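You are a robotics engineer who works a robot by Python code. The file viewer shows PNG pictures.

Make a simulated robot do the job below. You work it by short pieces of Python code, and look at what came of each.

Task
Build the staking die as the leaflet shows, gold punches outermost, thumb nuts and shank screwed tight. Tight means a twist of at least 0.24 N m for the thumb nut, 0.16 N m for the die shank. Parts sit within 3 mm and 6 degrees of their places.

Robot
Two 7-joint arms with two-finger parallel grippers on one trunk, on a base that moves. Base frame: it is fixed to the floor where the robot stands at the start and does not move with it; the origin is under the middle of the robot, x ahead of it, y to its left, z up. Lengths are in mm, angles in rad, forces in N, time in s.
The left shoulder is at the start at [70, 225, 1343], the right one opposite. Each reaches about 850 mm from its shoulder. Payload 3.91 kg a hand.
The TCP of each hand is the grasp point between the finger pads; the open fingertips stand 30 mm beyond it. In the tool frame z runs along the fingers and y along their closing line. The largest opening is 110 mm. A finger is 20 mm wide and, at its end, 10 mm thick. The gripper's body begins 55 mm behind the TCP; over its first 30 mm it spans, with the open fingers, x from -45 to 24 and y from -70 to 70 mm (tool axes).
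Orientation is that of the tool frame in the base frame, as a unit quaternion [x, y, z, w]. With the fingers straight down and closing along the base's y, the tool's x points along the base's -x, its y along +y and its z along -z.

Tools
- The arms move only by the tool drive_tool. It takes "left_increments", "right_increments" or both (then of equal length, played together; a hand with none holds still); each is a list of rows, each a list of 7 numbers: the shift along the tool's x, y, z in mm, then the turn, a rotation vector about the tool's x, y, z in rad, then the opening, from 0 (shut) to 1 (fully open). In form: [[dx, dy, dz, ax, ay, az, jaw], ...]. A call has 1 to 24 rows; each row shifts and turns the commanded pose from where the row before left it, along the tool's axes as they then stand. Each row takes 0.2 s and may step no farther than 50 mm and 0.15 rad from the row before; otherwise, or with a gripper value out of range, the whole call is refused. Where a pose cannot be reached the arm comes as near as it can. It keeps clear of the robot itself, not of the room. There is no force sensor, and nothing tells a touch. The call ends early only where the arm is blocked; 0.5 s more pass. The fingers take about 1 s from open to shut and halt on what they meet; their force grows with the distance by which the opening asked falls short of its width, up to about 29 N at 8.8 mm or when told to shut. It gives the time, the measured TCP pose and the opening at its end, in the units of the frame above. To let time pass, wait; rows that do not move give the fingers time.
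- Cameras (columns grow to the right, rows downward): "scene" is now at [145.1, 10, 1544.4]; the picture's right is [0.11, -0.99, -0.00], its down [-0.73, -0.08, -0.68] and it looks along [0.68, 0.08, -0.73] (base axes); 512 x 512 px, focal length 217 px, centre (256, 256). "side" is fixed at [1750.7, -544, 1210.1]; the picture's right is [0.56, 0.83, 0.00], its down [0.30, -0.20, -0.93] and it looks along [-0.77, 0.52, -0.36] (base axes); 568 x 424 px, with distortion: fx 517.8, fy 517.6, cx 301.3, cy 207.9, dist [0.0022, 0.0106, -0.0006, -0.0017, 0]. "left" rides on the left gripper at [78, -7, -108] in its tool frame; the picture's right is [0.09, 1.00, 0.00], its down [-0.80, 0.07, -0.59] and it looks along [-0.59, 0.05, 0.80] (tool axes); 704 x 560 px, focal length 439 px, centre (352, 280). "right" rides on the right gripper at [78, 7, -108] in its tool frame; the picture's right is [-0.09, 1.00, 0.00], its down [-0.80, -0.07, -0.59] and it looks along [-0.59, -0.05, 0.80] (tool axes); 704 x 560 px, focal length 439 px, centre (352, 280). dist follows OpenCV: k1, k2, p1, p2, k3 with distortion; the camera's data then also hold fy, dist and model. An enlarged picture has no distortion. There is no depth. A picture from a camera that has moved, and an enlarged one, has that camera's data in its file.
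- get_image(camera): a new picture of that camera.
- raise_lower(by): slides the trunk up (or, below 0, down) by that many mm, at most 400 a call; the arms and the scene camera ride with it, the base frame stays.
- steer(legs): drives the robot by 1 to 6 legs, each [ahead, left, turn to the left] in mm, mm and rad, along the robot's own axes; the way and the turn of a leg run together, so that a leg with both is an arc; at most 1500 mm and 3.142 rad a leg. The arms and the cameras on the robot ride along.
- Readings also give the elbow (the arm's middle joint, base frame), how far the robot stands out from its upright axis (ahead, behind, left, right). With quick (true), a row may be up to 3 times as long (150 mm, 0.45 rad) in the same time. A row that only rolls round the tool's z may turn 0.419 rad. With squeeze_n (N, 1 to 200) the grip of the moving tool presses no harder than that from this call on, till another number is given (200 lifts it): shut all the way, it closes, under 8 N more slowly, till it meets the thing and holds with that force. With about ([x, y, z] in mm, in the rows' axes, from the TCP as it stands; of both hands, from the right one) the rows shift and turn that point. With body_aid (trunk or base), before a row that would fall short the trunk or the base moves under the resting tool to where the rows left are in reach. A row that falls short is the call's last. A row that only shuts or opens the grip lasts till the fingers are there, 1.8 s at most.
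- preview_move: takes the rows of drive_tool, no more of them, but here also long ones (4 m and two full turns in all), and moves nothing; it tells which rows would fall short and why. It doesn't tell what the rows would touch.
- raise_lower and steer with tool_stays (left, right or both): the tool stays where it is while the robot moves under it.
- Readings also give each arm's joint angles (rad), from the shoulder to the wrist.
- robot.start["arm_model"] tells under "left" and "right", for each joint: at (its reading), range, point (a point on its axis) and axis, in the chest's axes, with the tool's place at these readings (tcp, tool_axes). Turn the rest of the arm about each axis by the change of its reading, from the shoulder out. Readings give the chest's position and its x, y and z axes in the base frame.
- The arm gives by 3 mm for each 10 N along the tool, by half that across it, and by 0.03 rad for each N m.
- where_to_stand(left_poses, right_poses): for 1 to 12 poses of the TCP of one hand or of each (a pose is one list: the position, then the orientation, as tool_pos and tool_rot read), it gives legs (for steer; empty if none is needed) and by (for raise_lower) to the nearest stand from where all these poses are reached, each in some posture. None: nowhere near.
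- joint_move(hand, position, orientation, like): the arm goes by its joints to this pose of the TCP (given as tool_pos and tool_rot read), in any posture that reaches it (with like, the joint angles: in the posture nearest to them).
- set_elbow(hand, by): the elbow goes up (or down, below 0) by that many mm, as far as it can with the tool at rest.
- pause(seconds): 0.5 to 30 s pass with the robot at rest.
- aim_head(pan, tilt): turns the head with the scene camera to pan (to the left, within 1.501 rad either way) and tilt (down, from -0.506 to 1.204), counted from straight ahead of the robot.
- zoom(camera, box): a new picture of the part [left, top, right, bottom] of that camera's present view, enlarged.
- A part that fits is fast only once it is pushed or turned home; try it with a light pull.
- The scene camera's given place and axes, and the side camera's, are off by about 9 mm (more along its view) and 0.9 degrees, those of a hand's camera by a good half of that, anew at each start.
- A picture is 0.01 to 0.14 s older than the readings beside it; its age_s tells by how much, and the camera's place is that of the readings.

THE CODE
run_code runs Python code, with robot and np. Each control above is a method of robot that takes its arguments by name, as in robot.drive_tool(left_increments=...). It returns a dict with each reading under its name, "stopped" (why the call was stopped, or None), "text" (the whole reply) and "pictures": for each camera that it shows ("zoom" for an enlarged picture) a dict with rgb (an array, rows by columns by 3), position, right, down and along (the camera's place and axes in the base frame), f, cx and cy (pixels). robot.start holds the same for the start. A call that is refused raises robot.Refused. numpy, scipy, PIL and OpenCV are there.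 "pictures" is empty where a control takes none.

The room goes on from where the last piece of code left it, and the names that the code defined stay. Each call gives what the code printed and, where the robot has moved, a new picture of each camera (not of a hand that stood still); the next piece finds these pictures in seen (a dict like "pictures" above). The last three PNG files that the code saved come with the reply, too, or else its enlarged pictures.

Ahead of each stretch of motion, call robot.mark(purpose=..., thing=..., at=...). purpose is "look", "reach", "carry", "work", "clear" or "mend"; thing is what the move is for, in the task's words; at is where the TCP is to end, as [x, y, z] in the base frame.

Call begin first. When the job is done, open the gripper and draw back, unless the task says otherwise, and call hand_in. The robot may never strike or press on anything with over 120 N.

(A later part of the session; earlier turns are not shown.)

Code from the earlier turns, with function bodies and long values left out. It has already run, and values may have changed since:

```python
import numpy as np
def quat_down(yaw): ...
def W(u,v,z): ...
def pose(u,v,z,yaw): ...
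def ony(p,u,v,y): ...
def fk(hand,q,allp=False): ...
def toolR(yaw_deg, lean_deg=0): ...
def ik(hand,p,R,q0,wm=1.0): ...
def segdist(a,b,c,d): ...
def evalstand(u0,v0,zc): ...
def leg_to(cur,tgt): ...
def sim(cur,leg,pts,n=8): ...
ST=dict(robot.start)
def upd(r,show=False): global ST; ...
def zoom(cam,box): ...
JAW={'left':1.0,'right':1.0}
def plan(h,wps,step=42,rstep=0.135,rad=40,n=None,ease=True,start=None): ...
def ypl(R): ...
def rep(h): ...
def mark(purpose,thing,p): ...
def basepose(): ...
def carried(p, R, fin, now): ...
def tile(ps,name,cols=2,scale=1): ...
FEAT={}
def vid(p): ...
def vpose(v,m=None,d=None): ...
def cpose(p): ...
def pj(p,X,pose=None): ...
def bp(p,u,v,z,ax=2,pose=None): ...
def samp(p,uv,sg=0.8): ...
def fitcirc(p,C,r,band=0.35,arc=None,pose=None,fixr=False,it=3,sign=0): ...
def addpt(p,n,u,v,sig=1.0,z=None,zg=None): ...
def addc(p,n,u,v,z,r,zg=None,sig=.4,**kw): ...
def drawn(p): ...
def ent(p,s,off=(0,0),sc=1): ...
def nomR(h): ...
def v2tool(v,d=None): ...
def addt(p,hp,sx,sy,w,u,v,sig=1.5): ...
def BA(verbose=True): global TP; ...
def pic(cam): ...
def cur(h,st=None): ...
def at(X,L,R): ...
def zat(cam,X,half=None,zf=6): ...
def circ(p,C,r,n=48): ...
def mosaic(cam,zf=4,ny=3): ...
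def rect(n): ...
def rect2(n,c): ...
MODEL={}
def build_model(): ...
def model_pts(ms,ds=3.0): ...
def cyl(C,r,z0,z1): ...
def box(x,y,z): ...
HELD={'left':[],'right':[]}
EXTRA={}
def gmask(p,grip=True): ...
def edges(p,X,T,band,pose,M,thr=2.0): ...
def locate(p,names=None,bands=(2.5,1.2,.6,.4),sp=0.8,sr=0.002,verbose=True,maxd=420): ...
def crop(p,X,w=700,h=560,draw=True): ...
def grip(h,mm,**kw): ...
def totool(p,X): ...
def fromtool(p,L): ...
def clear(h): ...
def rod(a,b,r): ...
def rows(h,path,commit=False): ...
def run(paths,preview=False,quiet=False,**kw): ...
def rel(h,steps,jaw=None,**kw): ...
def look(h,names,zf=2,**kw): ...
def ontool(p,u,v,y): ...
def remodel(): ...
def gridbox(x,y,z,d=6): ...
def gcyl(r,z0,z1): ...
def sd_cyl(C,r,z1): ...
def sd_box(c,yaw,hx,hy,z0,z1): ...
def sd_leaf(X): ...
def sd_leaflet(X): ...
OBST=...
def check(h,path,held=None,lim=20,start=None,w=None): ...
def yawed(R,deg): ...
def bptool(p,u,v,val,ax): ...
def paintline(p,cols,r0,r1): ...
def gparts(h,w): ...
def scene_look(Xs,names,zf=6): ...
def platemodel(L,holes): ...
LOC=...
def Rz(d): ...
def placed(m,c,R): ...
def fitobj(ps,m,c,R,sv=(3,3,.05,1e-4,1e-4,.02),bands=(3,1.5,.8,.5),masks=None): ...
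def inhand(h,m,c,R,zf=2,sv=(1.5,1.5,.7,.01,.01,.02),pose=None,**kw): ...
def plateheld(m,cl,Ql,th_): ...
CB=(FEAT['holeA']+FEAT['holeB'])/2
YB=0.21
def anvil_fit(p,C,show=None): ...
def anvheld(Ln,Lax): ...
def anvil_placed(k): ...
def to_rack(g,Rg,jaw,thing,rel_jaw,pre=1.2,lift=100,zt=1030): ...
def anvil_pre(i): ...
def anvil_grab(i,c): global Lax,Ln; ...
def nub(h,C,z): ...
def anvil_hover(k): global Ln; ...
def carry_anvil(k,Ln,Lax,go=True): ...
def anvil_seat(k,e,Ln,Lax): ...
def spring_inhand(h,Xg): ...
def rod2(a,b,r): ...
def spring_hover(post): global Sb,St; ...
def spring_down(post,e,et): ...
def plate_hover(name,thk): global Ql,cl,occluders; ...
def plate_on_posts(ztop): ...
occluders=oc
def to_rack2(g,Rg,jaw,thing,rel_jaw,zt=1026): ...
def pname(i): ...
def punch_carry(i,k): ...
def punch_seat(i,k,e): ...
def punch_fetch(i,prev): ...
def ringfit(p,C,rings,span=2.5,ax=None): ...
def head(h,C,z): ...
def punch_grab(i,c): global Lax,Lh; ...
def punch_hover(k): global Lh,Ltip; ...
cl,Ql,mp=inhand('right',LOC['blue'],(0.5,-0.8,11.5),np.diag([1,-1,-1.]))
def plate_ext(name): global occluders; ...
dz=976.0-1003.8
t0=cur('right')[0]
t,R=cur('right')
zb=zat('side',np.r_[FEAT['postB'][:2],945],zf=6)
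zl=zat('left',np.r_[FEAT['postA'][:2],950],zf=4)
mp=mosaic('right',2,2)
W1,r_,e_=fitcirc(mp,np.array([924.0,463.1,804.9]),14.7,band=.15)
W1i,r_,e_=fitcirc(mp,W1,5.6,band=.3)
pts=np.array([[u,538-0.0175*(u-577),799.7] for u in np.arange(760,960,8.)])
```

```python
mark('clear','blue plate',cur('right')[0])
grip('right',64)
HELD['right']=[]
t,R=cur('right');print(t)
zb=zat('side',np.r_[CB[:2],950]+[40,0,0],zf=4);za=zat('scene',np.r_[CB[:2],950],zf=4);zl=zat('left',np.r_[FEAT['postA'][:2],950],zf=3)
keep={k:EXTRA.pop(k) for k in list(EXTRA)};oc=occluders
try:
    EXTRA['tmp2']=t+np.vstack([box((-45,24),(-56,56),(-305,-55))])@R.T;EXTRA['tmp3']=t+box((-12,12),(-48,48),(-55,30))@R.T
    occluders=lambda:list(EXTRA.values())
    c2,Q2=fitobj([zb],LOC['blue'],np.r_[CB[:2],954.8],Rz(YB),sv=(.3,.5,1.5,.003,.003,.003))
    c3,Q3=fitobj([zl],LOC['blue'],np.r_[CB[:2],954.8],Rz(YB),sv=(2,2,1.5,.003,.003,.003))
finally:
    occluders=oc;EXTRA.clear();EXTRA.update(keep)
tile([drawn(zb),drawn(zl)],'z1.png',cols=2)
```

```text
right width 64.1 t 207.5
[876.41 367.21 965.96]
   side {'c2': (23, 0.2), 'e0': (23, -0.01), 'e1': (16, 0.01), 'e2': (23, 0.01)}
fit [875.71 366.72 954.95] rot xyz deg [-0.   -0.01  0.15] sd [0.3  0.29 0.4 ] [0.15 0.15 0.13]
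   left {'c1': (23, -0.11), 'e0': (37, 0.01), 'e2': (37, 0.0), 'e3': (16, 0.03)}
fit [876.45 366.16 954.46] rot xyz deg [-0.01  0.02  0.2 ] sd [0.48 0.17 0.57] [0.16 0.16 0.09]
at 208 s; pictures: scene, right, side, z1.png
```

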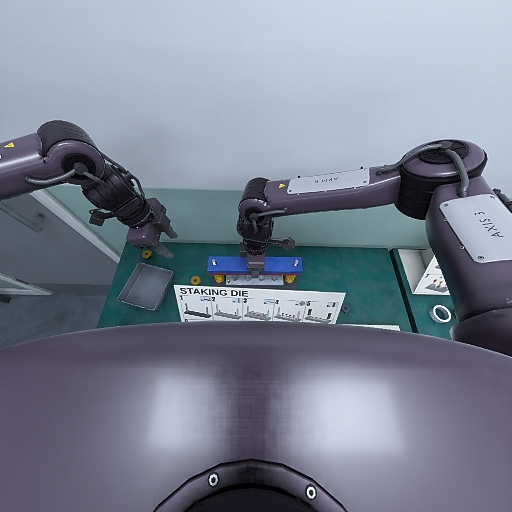

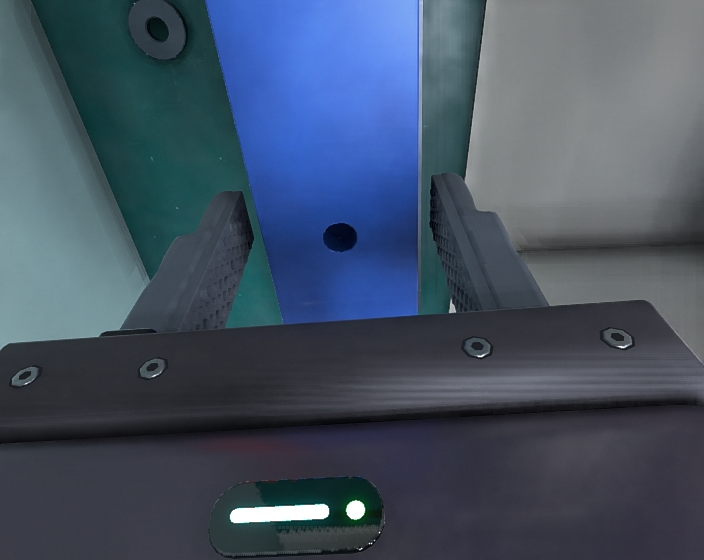

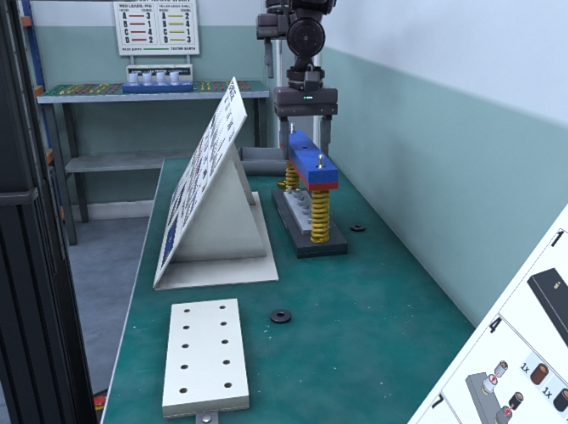

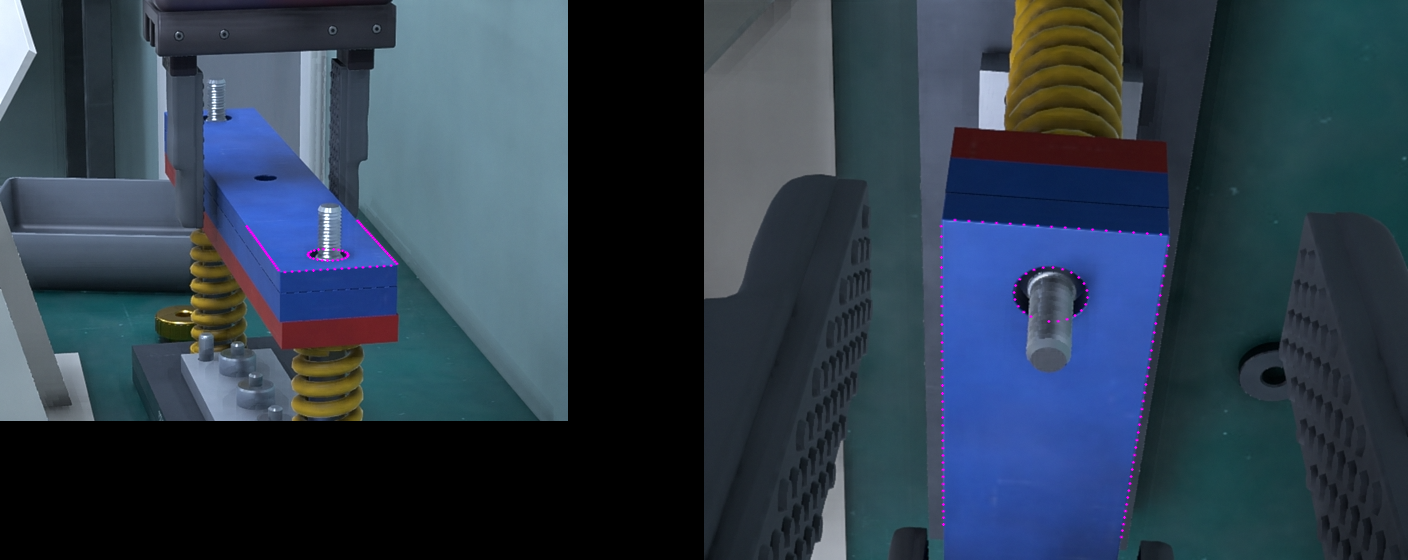

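```python
CBL=np.array([875.6,366.85,954.8]);QBL=Rz(YB)
MODEL['blue']=placed(LOC['blue'],CBL,QBL)
print(EXTRA['red']); print(MODEL['posts']); print(MODEL['nut1'])
```

```text
[[ 727.85  341.27  921.2 ]
 [ 727.85  341.27  933.2 ]
 [ 727.62  391.27  921.2 ]
 [ 727.62  391.27  933.2 ]
 [1023.85  342.66  921.2 ]
 [1023.85  342.66  933.2 ]
 [1023.61  392.66  921.2 ]
 [1023.61  392.66  933.2 ]]
{'circ': [(array([747.97, 366.66, 975.39]), 4.0), (array([1002.99,  367.6 ,  975.39]), 4.0)]}
{'circ': [(array([657.1 , 362.71, 814.68]), 16.9)]}
at 208 s; pictures: none, as the robot has not moved
```

```python
OBST['blue']=sd_box(CBL,YB,148,25,933,954.8)
for k in ['punD0','punD1','punD2','punD3']: OBST.pop(k,None);EXTRA.pop(k,None)
EXTRA['red']=CBL+box((-148,148),(-25,25),(-33.6,0))@QBL.T
MODEL.pop('red')
TOP={'A':cyl(FEAT['postA'],5.8,955,971),'B':cyl(FEAT['postB'],5.8,955,971)}
import contextlib
@contextlib.contextmanager
def ontop(extra=()):
    global occluders
    oc=occluders;occluders=lambda:list(TOP.values())+list(extra)
    try: yield
    finally: occluders=oc
FEAT['wash1']=np.array([923.9,462.8,804.9]);FEAT['wash2']=np.array([1201.0,265.5,804.9])
R0=toolR(0);R180=toolR(180)
t,R=cur('right')
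gR=np.r_[FEAT['wash2'][:2],846];gL=np.r_[FEAT['wash1'][:2],852]
pr=plan('right',[(t+[3,0,62],None,64),(np.array([1190,350,1025]),R0,44),(np.r_[gR[:2],905],R0,44),(gR,R0,44)],rad=[30,70,30],step=42)
check('right',pr,lim=30)
pl=plan('left',[(np.array([800,445,1050]),R180,44),(np.array([gL[0],gL[1]-1,1010]),R180,44),(gL+[0,-1,0],R180,44)],rad=[60,45],step=42,n=len(pr)+1)
check('left',pl,lim=30)
for a,b in zip(pl,pr+[pr[-1]]): print(a[0].round(),b[0].round(),np.linalg.norm(a[0]-b[0]).round())
run({'left':pl,'right':pr},preview=True);
```

```text
14 rows; near: fing-blue 6.7@0, fing-red 12.6@0, fing-wash2 13.0@13, fing-table 16.3@13, fing-postB 25.9@4, fing-rack 26.1@13
15 rows; near: body-red 13.5@14, body-wall 13.7@10, body-blue 13.7@14, fing-base 17.6@14, fing-wash1 18.0@14, fing-table 22.3@14, wrist-wall 24.1@10
[ 659.  375. 1082.] [878. 367. 989.] 238.0
[ 688.  389. 1075.] [ 893.  366. 1025.] 213.0
[ 716.  403. 1069.] [ 935.  364. 1027.] 226.0
[ 745.  418. 1062.] [ 976.  362. 1027.] 241.0
[ 774.  431. 1056.] [1018.  360. 1027.] 256.0
[ 803.  441. 1048.] [1060.  357. 1026.] 271.0
[ 834.  449. 1039.] [1102.  355. 1026.] 284.0
[ 864.  454. 1029.] [1143.  351. 1024.] 297.0
[ 895.  458. 1018.] [1178.  338. 1007.] 308.0
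[917. 461. 996.] [1194.  316.  976.] 313.0
[924. 462. 964.] [1198.  292.  942.] 323.0
[924. 462. 932.] [1200.  270.  906.] 337.0
[924. 462. 899.] [1201.  266.  865.] 341.0
[924. 462. 867.] [1201.  266.  846.] 340.0
[924. 462. 852.] [1201.  266.  846.] 340.0
15 rows: left hand would fall short: row 15 (row 15: the arm would meet the robot's body; short by 11.0 mm and 0.0 rad; the last pose is in reach with the trunk moved by -200.0 mm; with body_aid the robot looks for a place from which the rows are in reach)
at 208 s; pictures: scene, side
```

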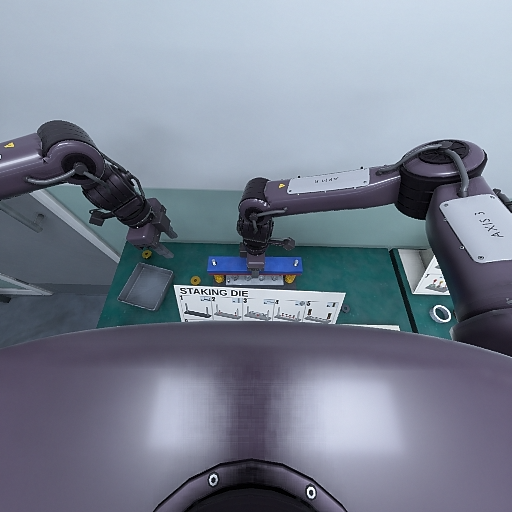

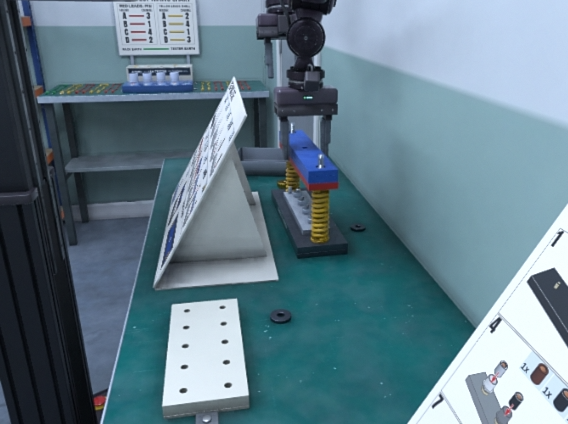

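```python
t,R=cur('right')
gW=np.r_[FEAT['wash1'][:2],830.5]
def pv(h,wps,**kw):
    p=plan(h,wps,step=400,rstep=1.0,rad=0,ease=False,n=len(wps)*3);run({h:p},preview=True)
pv('right',[(t+[0,0,45],None,64),(np.r_[gW[:2],1010],R0,44),(gW,R0,44)])
pv('right',[(t+[0,0,60],None,64),(np.r_[FEAT['postA'][:2],1025],R0,44),(np.r_[FEAT['postA'][:2],985],R0,44)])
pv('right',[(t+[0,0,60],None,64),(np.r_[gW[:2],1010],R0,44),(gW,R0,44),(np.r_[gW[:2],1020],R0,44),(np.r_[FEAT['postA'][:2],1025],R0,44),(np.r_[FEAT['postA'][:2],985],R0,44)])
print(ST['chest position'],ST['trunk travel'] if 'trunk travel' in ST else '',list(ST.keys()))
```

```text
9 rows: every row is in reach
9 rows: every row is in reach
18 rows: every row is in reach
[783.8, -373.2, 1391.8]  ['stopped', 'text', 'clock', 'left_tool_pos', 'left_tool_rot', 'left_gripper_width', 'left_joint angles', 'left_elbow', 'right_tool_pos', 'right_tool_rot', 'right_gripper_width', 'right_joint angles', 'right_elbow', "right joints allow a turn about the tool's z of", 'trunk travel left (down, up)', 'robot x, y, heading', 'stands out', 'chest position', 'chest axes', 'head pan, tilt']
at 208 s; pictures: scene, side
```

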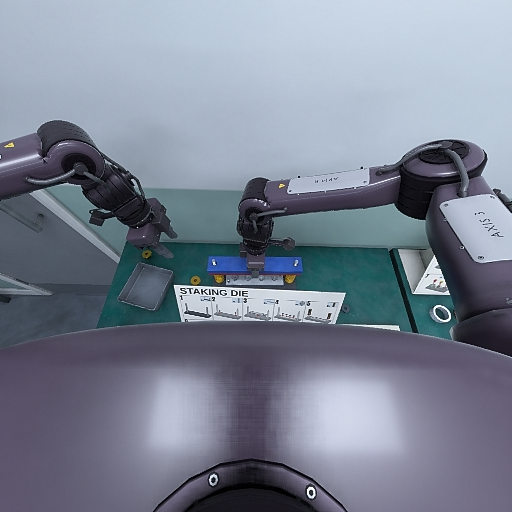

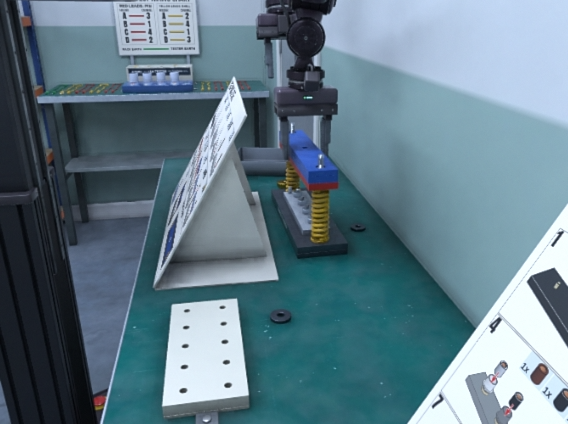

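```python
t,R=cur('right')
gR=np.r_[FEAT['wash1'][:2],848]+[0,-.5,0]
pr=plan('right',[(t+[0,0,42],None,64),(np.r_[gR[:2],1005],R0,44),(gR,R0,44)],rad=[20,30],step=36)
check('right',pr,lim=30)
for a in pr: print(a[0].round())
gL=np.array([453.5,470,866.])
pl=plan('left',[(np.array([470,462,975]),R180,50),(gL,R180,50)],rad=[60],step=42,n=len(pr))
check('left',pl,lim=40)
for a in pl: print(a[0].round())
run({'left':pl,'right':pr},preview=True);
# reach of left at post B / centre, of right at nut1
pv('left',[(np.r_[FEAT['postB'][:2],1040]+[-200,0,0],R180,44),(np.r_[FEAT['postB'][:2],1020],R180,44),(np.r_[FEAT['postB'][:2],990],R180,44)])
```

```text
9 rows; near: fing-blue 6.7@0, fing-red 11.6@0, body-wall 13.2@4, body-red 14.0@8, body-blue 14.2@8, fing-wash1 14.4@8, fing-base 18.0@8, fing-table 18.3@8, wrist-wall 23.6@4
[876. 367. 986.]
[ 886.  386. 1007.]
[ 902.  418. 1006.]
[ 918.  450. 1002.]
[924. 462. 972.]
[924. 462. 936.]
[924. 462. 900.]
[924. 462. 864.]
[924. 462. 848.]
9 rows; near: body-wall 13.7@8, fing-tray 14.7@8, fing-nut2 21.8@8, wrist-wall 24.2@8, fing-wall 30.0@8, fing-table 36.3@8
[ 626.  377. 1074.]
[ 594.  394. 1054.]
[ 563.  411. 1034.]
[ 531.  429. 1014.]
[500. 446. 993.]
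[475. 459. 963.]
[462. 466. 925.]
[456. 469. 884.]
[454. 470. 866.]
9 rows: every row is in reach
9 rows: left hand would fall short: row 4, 5, 6, 7, 8, 9 (row 4: the arm would meet the other arm; short by 23.0 mm and 0.017 rad; no clear posture reaches the last pose from here; it does with the base 71.0 mm ahead and -71.0 to the left; it does with the tool turned by [0.489, -0.209, 0.0] rad about the base axes; with body_aid the robot looks for a place from which the rows are in reach)
at 208 s; pictures: scene, side
```

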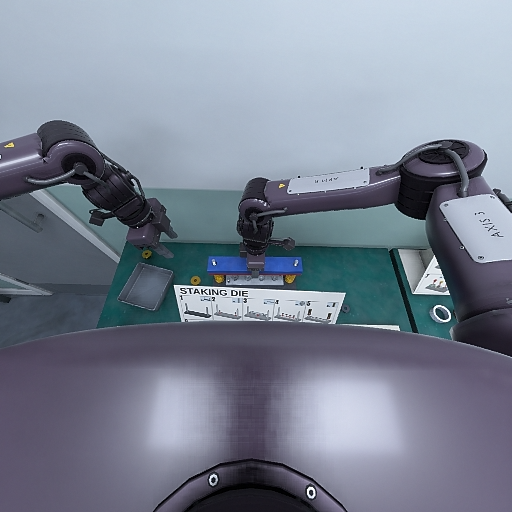

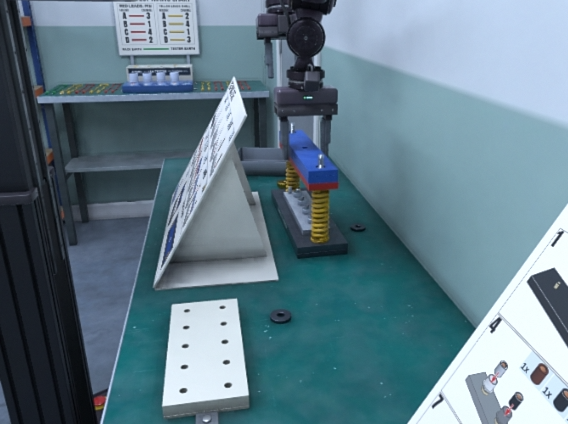

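```python
t,R=cur('right')
pr=plan('right',[(t+[0,0,54],None,64),(np.r_[gR[:2],1015]+[0,-2,0],R0,44),(gR+[0,-1,0],R0,44)],rad=[16,30],step=38)
for a in pr: print(a[0].round())
check('right',pr,lim=16)
gL=np.array([453.5,469,868.])
pl=plan('left',[(np.array([470,460,975]),R180,50),(gL,R180,50)],rad=[60],step=42,n=len(pr))
check('left',pl,lim=20)
mark('reach','washer',gR)
run({'left':pl,'right':pr})
clear('right');clear('left')
```

```text
[876. 367. 985.]
[ 879.  372. 1017.]
[ 894.  403. 1018.]
[ 910.  433. 1016.]
[ 923.  458. 1000.]
[924. 461. 966.]
[924. 461. 932.]
[924. 461. 898.]
[924. 461. 863.]
[924. 461. 848.]
10 rows; near: fing-blue 6.7@0, fing-red 11.4@0, body-red 12.8@8, body-blue 12.9@7, fing-wash1 14.0@9, body-wall 14.2@9
10 rows; near: fing-tray 14.1@9, body-wall 14.7@9
left tcp [454.45 468.47 866.9 ] yaw,lean,roll [179.52  -0.01   0.04] w 50.5 elbow [ 447.  231. 1304.] q [ 1.2   0.78 -1.93  0.94 -0.9   0.13  0.25] chest z 1395.4 t 210.4
   off target [ 0.95 -0.53 -1.1 ]
right tcp [923.68 460.33 847.61] yaw,lean,roll [ 0.09 -0.15 -0.09] w 43.7 elbow [1096.  297. 1283.] q [ 1.22  0.06 -2.09  0.91 -0.94  0.02  0.94] chest z 1395.4 t 210.4
   off target [-0.22 -0.97 -0.39]
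right axis-to-leaflet: upper 228 fore 191 wrist 210 wrist5 [ 923.  455. 1115.]
left axis-to-leaflet: upper 329 fore 283 wrist 299 wrist5 [ 465.  462. 1135.]
at 210 s; pictures: scene, right, left, side
```

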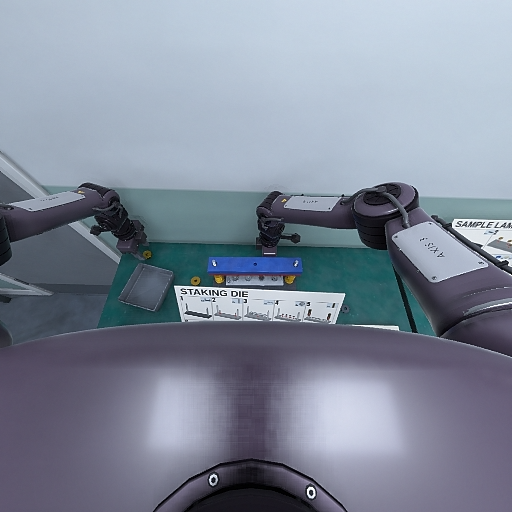

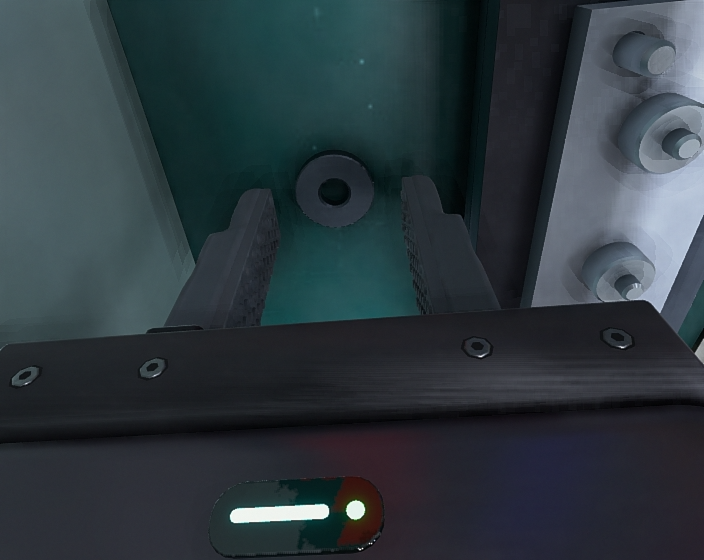

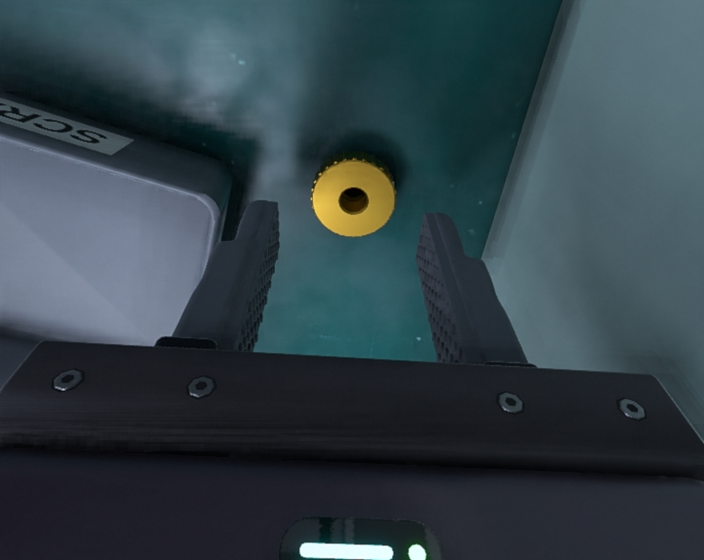

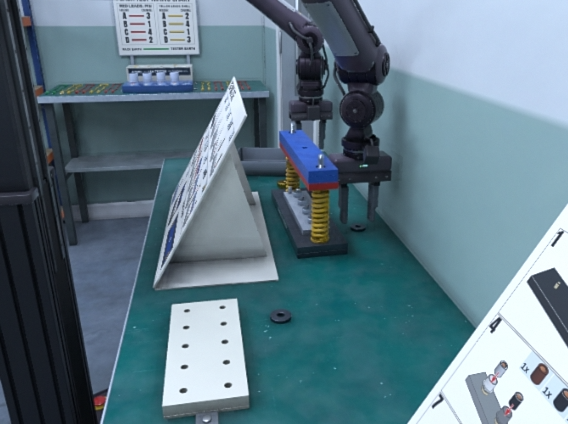

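```python
keep=EXTRA.pop('red')
mp=look('right',['base','die'],bands=(2.5,1.5,.8,.5))
EXTRA['red']=keep
W1,r_,e_=fitcirc(mp,FEAT['wash1'],14.7,band=.12,arc=(70,290),fixr=True);print('wash1',W1,r_,e_)
W1i,r_,e_=fitcirc(mp,W1,5.6,band=.25);print('wash1 hole',W1i,r_,e_)
W1r,q=ringfit(mp,FEAT['wash1'],[(14.7,0,(0,360)),(5.6,0,(0,360))]);print(W1r,q)
zl=zat('left',[453.5,471,814.7],zf=4)
N2,r_,e_=fitcirc(zl,[453.5,471,814.7],16.9,band=.15);print('nut2',N2,r_,e_)
N2i,r_,e_=fitcirc(zl,N2,5.8,band=.3);print('nut2 hole',N2i,r_,e_)
zs=zat('side',cur('right')[0]+[0,0,20],zf=4)
tile([drawn(mp)],'z1.png',cols=1,scale=.8);tile([drawn(zl),zs],'z2.png',cols=2)
```

```text
locate d [-0.16  1.25 -0.42] [1.28 0.78 1.59] sd [0.26 0.22 0.34] {'base.e2': (22, 0.0), 'die.e0': (7, 0.02), 'die.e1': (5, 0.0), 'die.e2': (28, -0.03)}
  located tcp [923.52 461.58 847.19] [ 0.18 -0.1  -0.17]
wash1 [923.83 463.51 804.9 ] 14.7 0.05474142617906577
wash1 hole [924.3  463.58 804.9 ] 5.70229379428335 0.09552295628129553
[924.14 463.47 804.9 ] 2.270360075653148
nut2 [452.62 469.74 814.7 ] 16.754268779507118 0.10351972899430528
nut2 hole [452.98 469.78 814.7 ] 6.165925635456601 0.008636081219638084
at 210 s; pictures: z1.png, z2.png
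```

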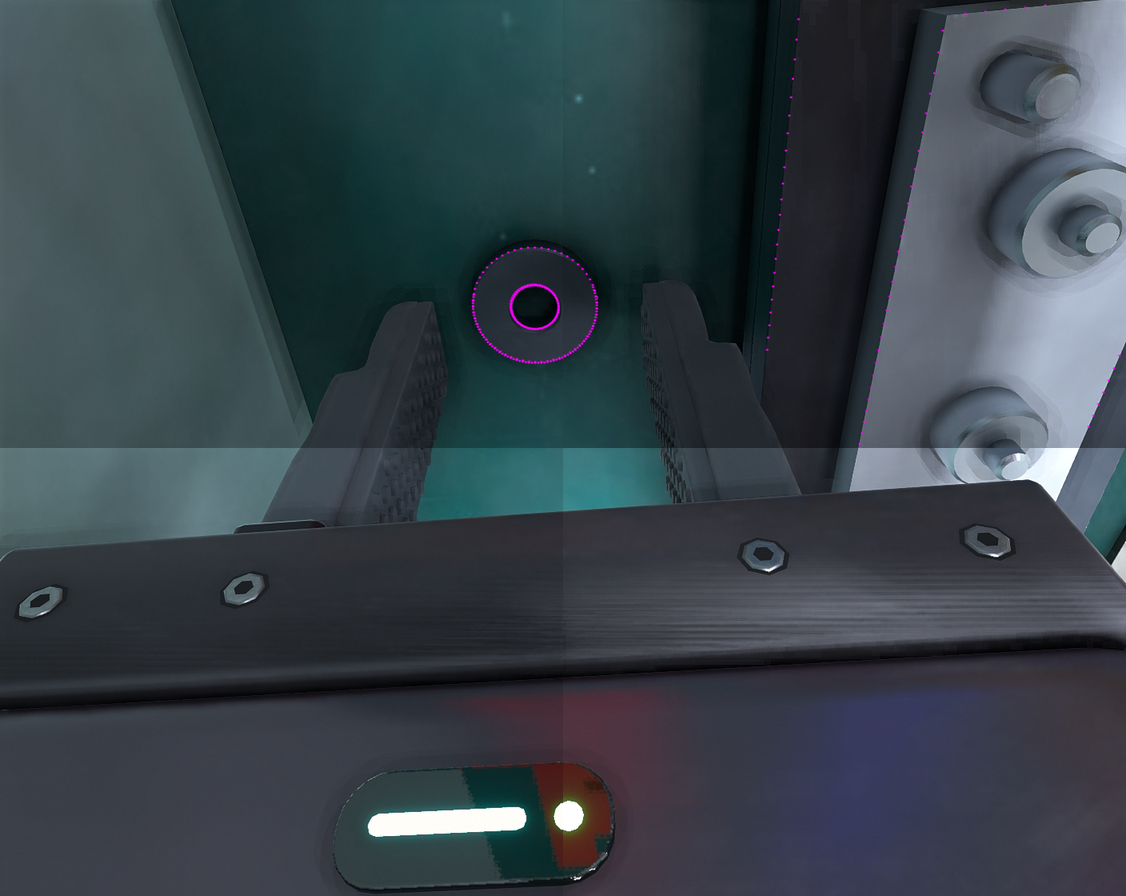

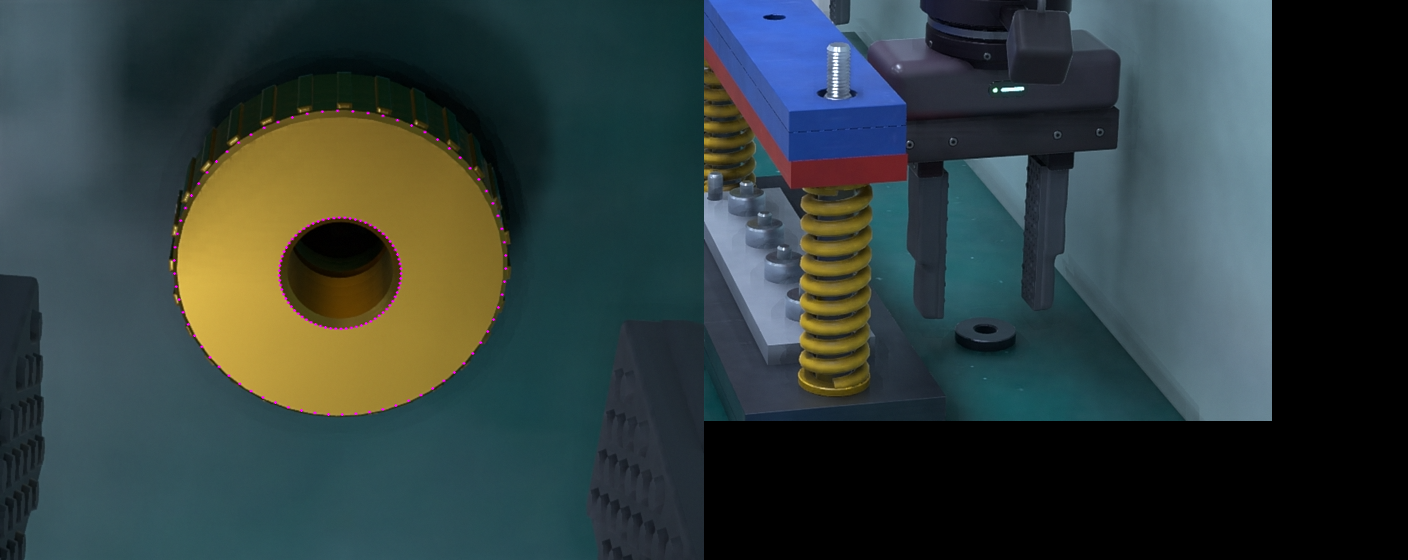

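```python
gR=np.array([924.15,463.5,830.7]);gL=np.array([452.9,469.8,833.0])
pr=plan('right',[(gR,R0,38)],n=3);pl=plan('left',[(gL,R180,44)],n=3)
check('right',pr,lim=14);check('left',pl,lim=14)
mark('reach','washer',gR)
run({'left':pl,'right':pr})
keep=EXTRA.pop('red')
mp=look('right',['base','die'],bands=(2.5,1.5,.8,.5))
EXTRA['red']=keep
W1r,q=ringfit(mp,gR*[1,1,0]+[0,0,804.9],[(14.7,0,(0,360)),(5.7,0,(0,360))]);print(W1r,q,totool(mp,W1r))
zl=zat('left',[452.9,469.8,814.7],zf=3)
N2i,r_,e_=fitcirc(zl,[452.9,469.8,814.7],6.1,band=.3);print('nut2 hole',N2i,r_,e_,totool(zl,N2i))
zs=zat('side',[924,463,810],zf=6)
tile([drawn(zl),zs],'z2.png',cols=2)
```

```text
3 rows; near: fing-table 1.0@2, fing-wash1 3.7@2, body-wall 12.0@2, body-red 13.3@0, body-blue 13.5@0
3 rows; near: fing-nut2 2.8@2, fing-table 3.3@2, fing-tray 10.7@0, body-wall 14.0@2
left tcp [453.21 470.4  835.33] yaw,lean,roll [-179.93    0.03   -0.1 ] w 44.5 elbow [ 474.  245. 1283.] q [ 1.12  0.68 -1.94  0.76 -0.85  0.19  0.23] chest z 1395.5 t 211.6
   off target [0.31 0.6  2.33]
right tcp [924.64 462.46 830.95] yaw,lean,roll [-0.07 -0.33  0.05] w 37.8 elbow [1082.  293. 1273.] q [ 1.18  0.02 -2.1   0.81 -0.92  0.04  0.92] chest z 1395.5 t 211.6
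   off target [ 0.49 -1.04  0.25]
locate d [-0.67  0.57 -0.3 ] [0.51 1.04 1.07] sd [0.25 0.29 0.4 ] {'base.e2': (27, -0.0), 'die.e1': (5, 0.01), 'die.e2': (24, 0.0)}
  located tcp [923.97 463.04 830.65] [-0.   -0.27  0.02]
[924.14 463.55 804.9 ] 2.214734523284649 [ 0.05 -0.52 25.75]
nut2 hole [453.75 469.95 814.7 ] 6.185588454511534 0.01265121912485077 [-0.53 -0.41 20.63]
at 212 s; pictures: scene, right, left, side, z2.png
```

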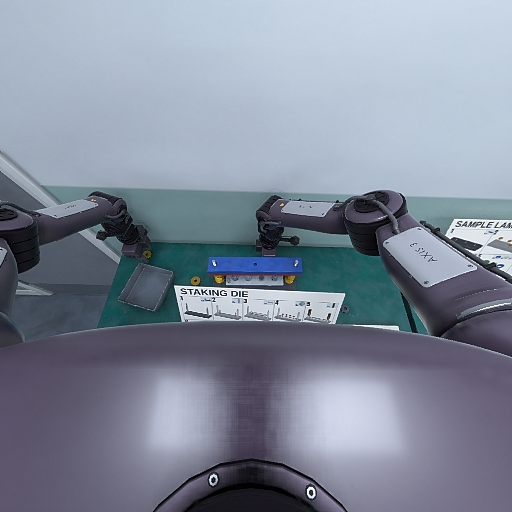

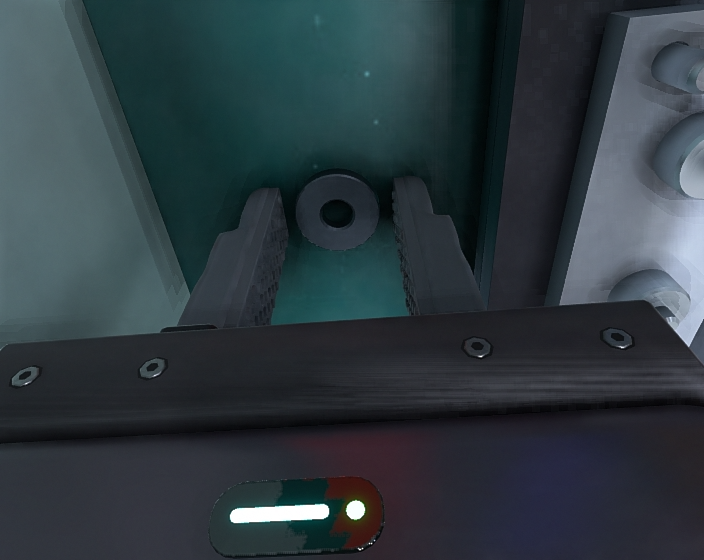

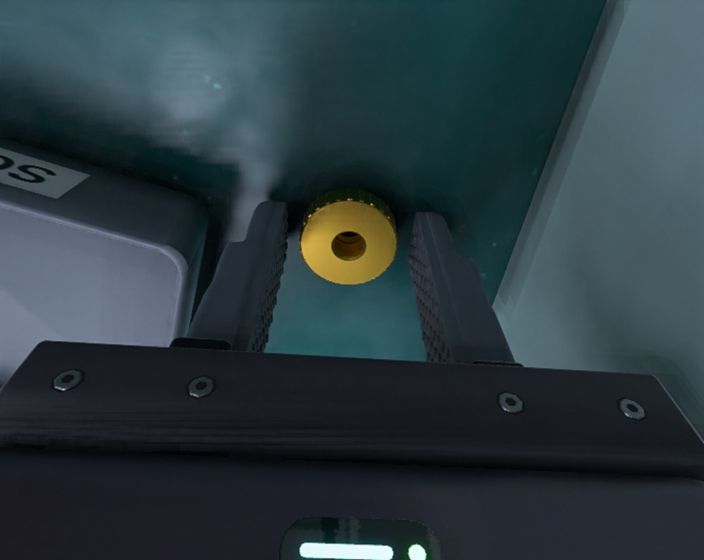

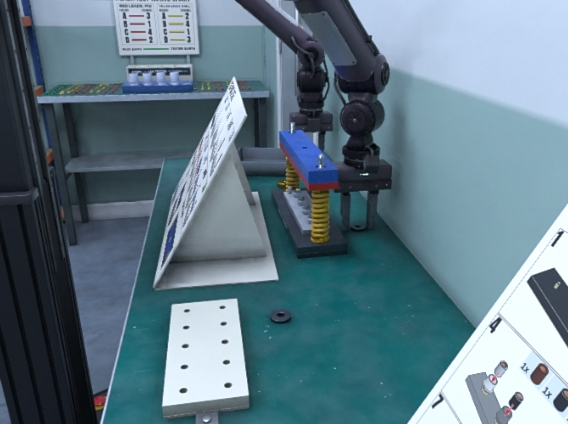

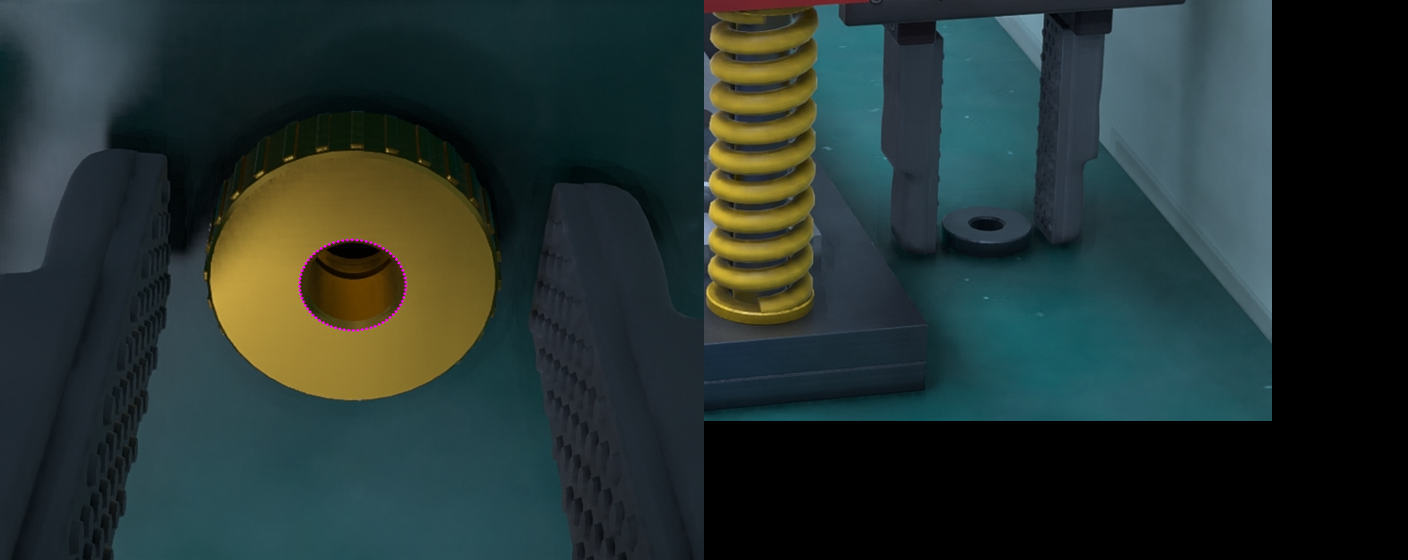

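```python
def grip2(d,**kw):
    r=upd(robot.drive_tool(**{h+'_increments':[[0,0,0,0,0,0,mm/110]] for h,mm in d.items()},**kw))
    for h,mm in d.items(): JAW[h]=mm/110;print(h,'width',ST[h+'_gripper_width'],'t',ST['clock'])
    return r
grip2({'left':0,'right':0})
def ring_inhand(h,zt,rings,zf=4,guess=(0,0)):
    t,R=cur(h);z=zat(h,t+R@[guess[0],guess[1],zt],zf=zf);C=fromtool(z,np.array([guess[0],guess[1],zt]));c,q=ringfit(z,C,rings,span=2);l=totool(z,c);print(h,'in hand',l,'q',round(q,2));return l,z
wl,zr=ring_inhand('right',25.75,[(14.7,0,(0,360)),(5.7,0,(0,360))])
nl,zl=ring_inhand('left',20.0,[(16.7,0,(0,360)),(6.15,0,(0,360))],zf=3)
C=fromtool(zl,nl);print(fitcirc(zl,C,6.15,band=.15));print(fitcirc(zl,C,16.7,band=.05,arc=(-70,70)))
C=fromtool(zr,wl);print(fitcirc(zr,C,5.7,band=.15))
tile([drawn(zr),drawn(zl)],'z2.png',cols=2)
```

```text
left width 33.2 t 213.2
right width 28.3 t 213.2
right in hand [ 0.17  0.07 25.75] q 1.93
left in hand [-0.7  -0.14 20.  ] q 2.39
(array([454.57, 469.93, 814.4 ]), np.float64(6.17533871447964), np.float64(0.012437971531898295))
(array([454.46, 469.9 , 814.4 ]), np.float64(16.602307161303248), np.float64(0.020120865857428782))
(array([922.55, 462.79, 805.26]), np.float64(5.4678468191865734), np.float64(0.009846828477350016))
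at 213 s; pictures: scene, right, left, side, z2.png
```

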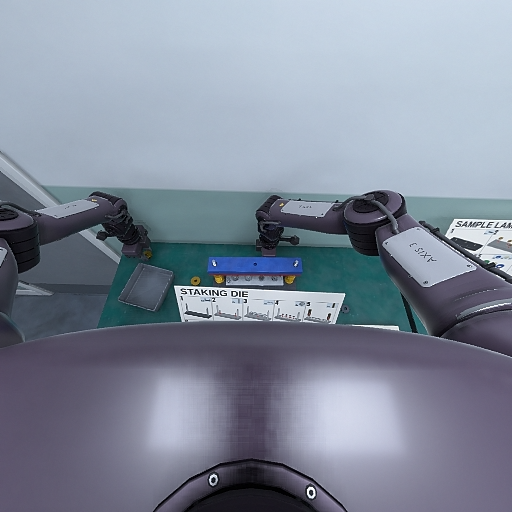

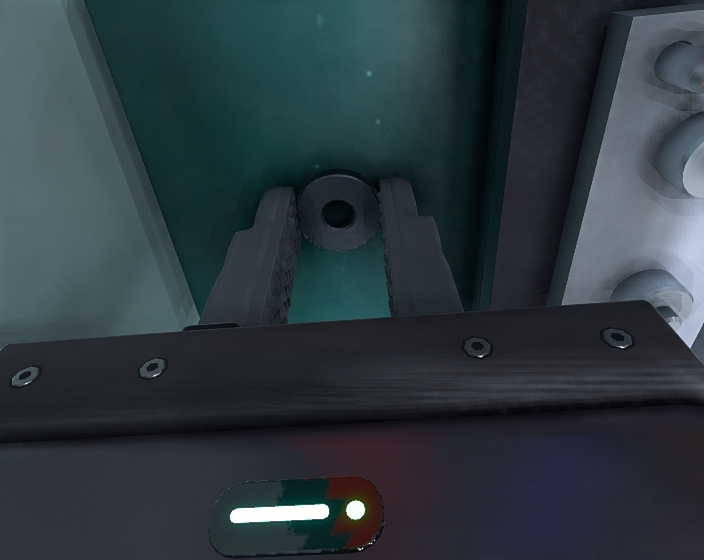

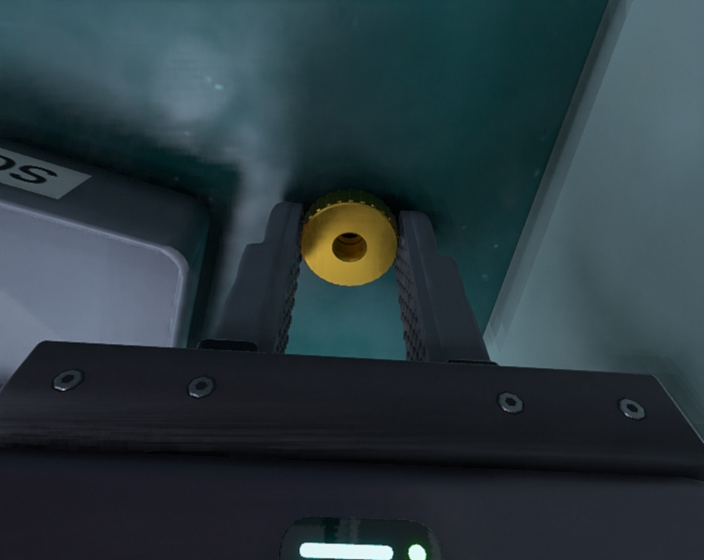

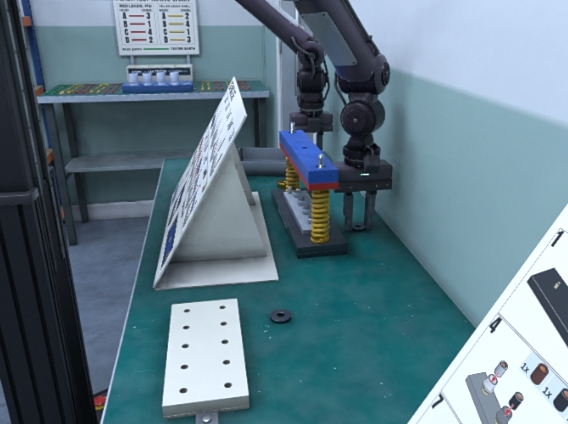

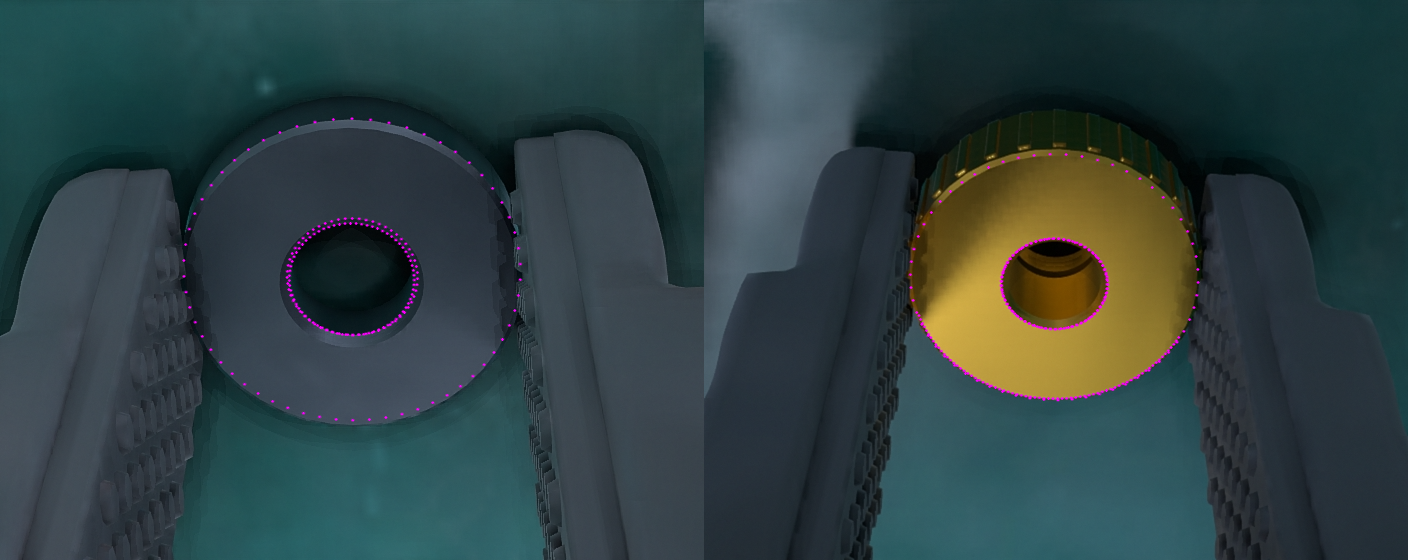

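```python
wl=np.array([-0.3,0.07,25.75])
OBST.pop('wash1');OBST.pop('nut2')
HELD['right']=[wl+cyl([0,0],15,0,5.2)];HELD['left']=[nl+cyl([0,0],17.5,0,15)]
t,R=cur('right');hA=FEAT['postA']+[0,0,5+5.2]-R0@wl
pr=plan('right',[(np.r_[t[0]-8,t[1]-1,1028],R0,0),(hA+[8,4,16],R0,0),(hA,R0,0)],rad=[36,14],step=40)
for a in pr: print(a[0].round())
check('right',pr,held=HELD['right'][0],w=29,lim=16)
t,R=cur('left')
pl=plan('left',[(t+[0,-2,75],R180,0),(np.array([505,400,1025]),R180,0)],rad=[35],step=40,n=len(pr))
check('left',pl,held=HELD['left'][0],w=34,lim=20)
r=run({'left':pl,'right':pr},preview=True)
if 'every row' in r['text']:
    mark('carry','washer',hA)
    run({'left':pl,'right':pr});clear('right')
```

```text
[922. 463. 852.]
[920. 462. 890.]
[918. 462. 929.]
[917. 462. 967.]
[ 914.  461. 1005.]
[ 890.  447. 1027.]
[ 856.  428. 1028.]
[ 823.  409. 1028.]
[ 790.  390. 1027.]
[ 757.  371. 1025.]
[ 748.  367. 1011.]
11 rows; near: held-table 7.4@0, fing-table 8.4@0, held-postA 11.1@10, fing-postA 11.2@10, body-wall 12.8@0, body-red 14.3@1, body-blue 14.4@1
11 rows; near: held-table 3.7@0, fing-table 8.6@0, body-wall 13.2@0, fing-tray 18.3@1
11 rows: every row is in reach
left tcp [ 504.15  399.79 1025.31] yaw,lean,roll [-179.85    0.3    -0.04] w 33.2 elbow [ 377.  156. 1379.] q [ 1.53  1.18 -1.84  1.72 -1.26 -0.06  0.54] chest z 1391.5 t 216.6
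   off target [-0.85 -0.21  0.31]
right tcp [ 750.05  366.49 1011.34] yaw,lean,roll [-0.08  0.17 -0.04] w 28.3 elbow [1022.  312. 1367.] q [ 1.51 -0.19 -1.9   1.28 -1.25  0.03  1.48] chest z 1391.5 t 216.6
   off target [ 1.78 -0.24 -0.  ]
right axis-to-leaflet: upper 310 fore 240 wrist 138 wrist5 [ 751.  358. 1279.]
at 217 s; pictures: scene, right, left, side
```

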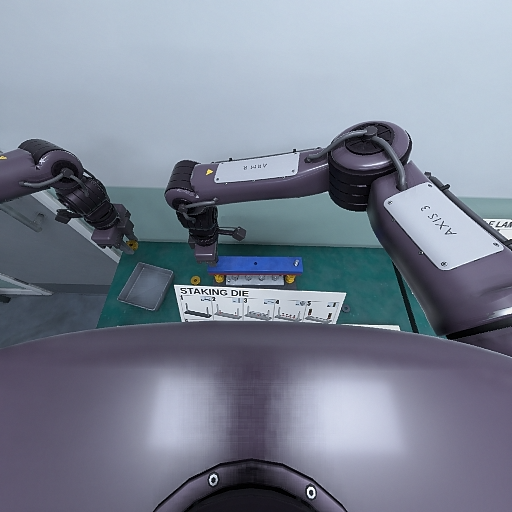

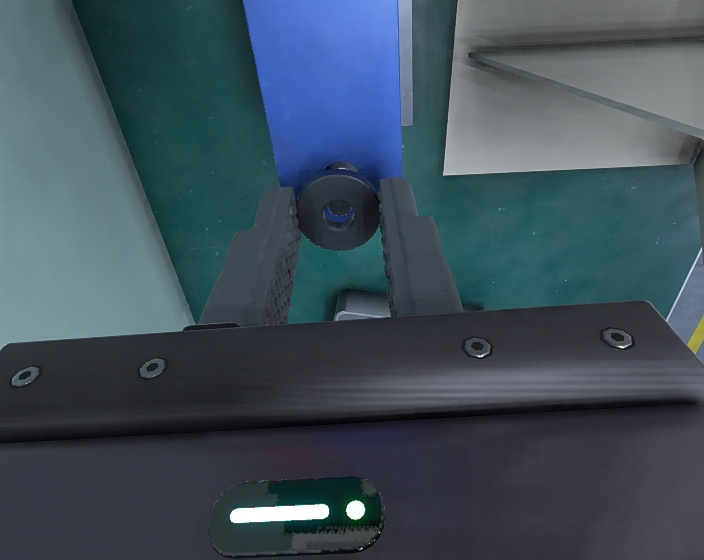

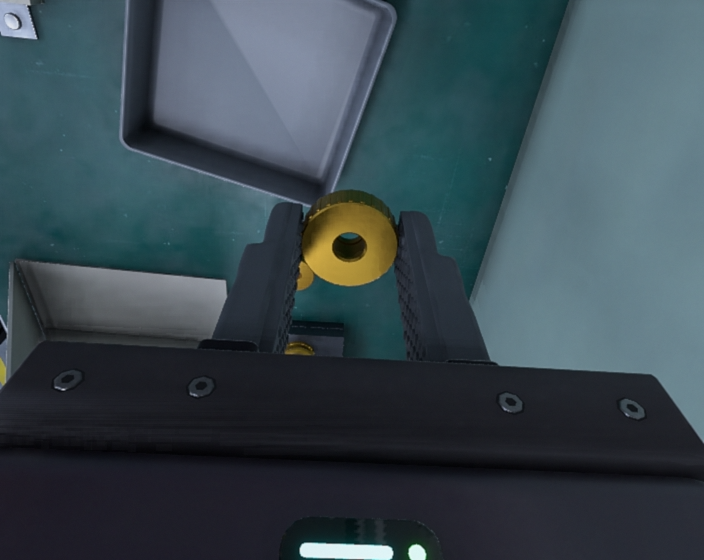

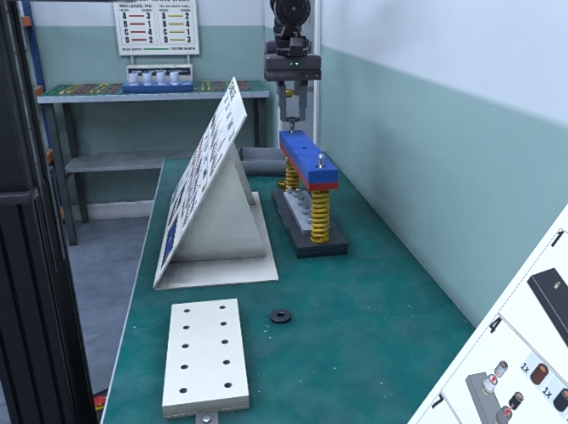

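```python
with ontop():
    mp=look('right',['blue'],bands=(3,1.5,.8,.5))
zr=zat('right',FEAT['postA']+[2,0,5],zf=5)
t,R=cur('right')
C=t+R@wl
c,r_,e_=fitcirc(zr,C+[0,0,-.7],5.47,band=.1);print('hole',totool(zr,c),r_,e_)
for C_,r_ in ((FEAT['postA'],4.0),(np.r_[FEAT['postA'][:2],954.8],8.45)):
    a=np.linspace(0,6.283,40);zr['_dr'].append(pj(zr,C_+np.c_[r_*np.cos(a),r_*np.sin(a),0*a]))
zs=zat('side',FEAT['postA'],zf=6)
print('washer - post',C-FEAT['postA'])
tile([drawn(zr),zr,zs],'z2.png',cols=2);tile([drawn(mp)],'z1.png',cols=1,scale=.7)
```

```text
locate d [-0.47  0.24 -0.19] [0.26 0.38 0.75] sd [0.35 0.32 0.33] {'blue.c1': (8, -0.01), 'blue.e0': (20, -0.02), 'blue.e2': (21, -0.0)}
  located tcp [ 749.59  366.73 1011.15] [-0.04  0.19 -0.05]
hole [-0.53 -0.04 26.45] 5.523768826480792 0.010180672385123282
washer - post [ 1.23  0.02 10.01]
at 217 s; pictures: z2.png, z1.png
```

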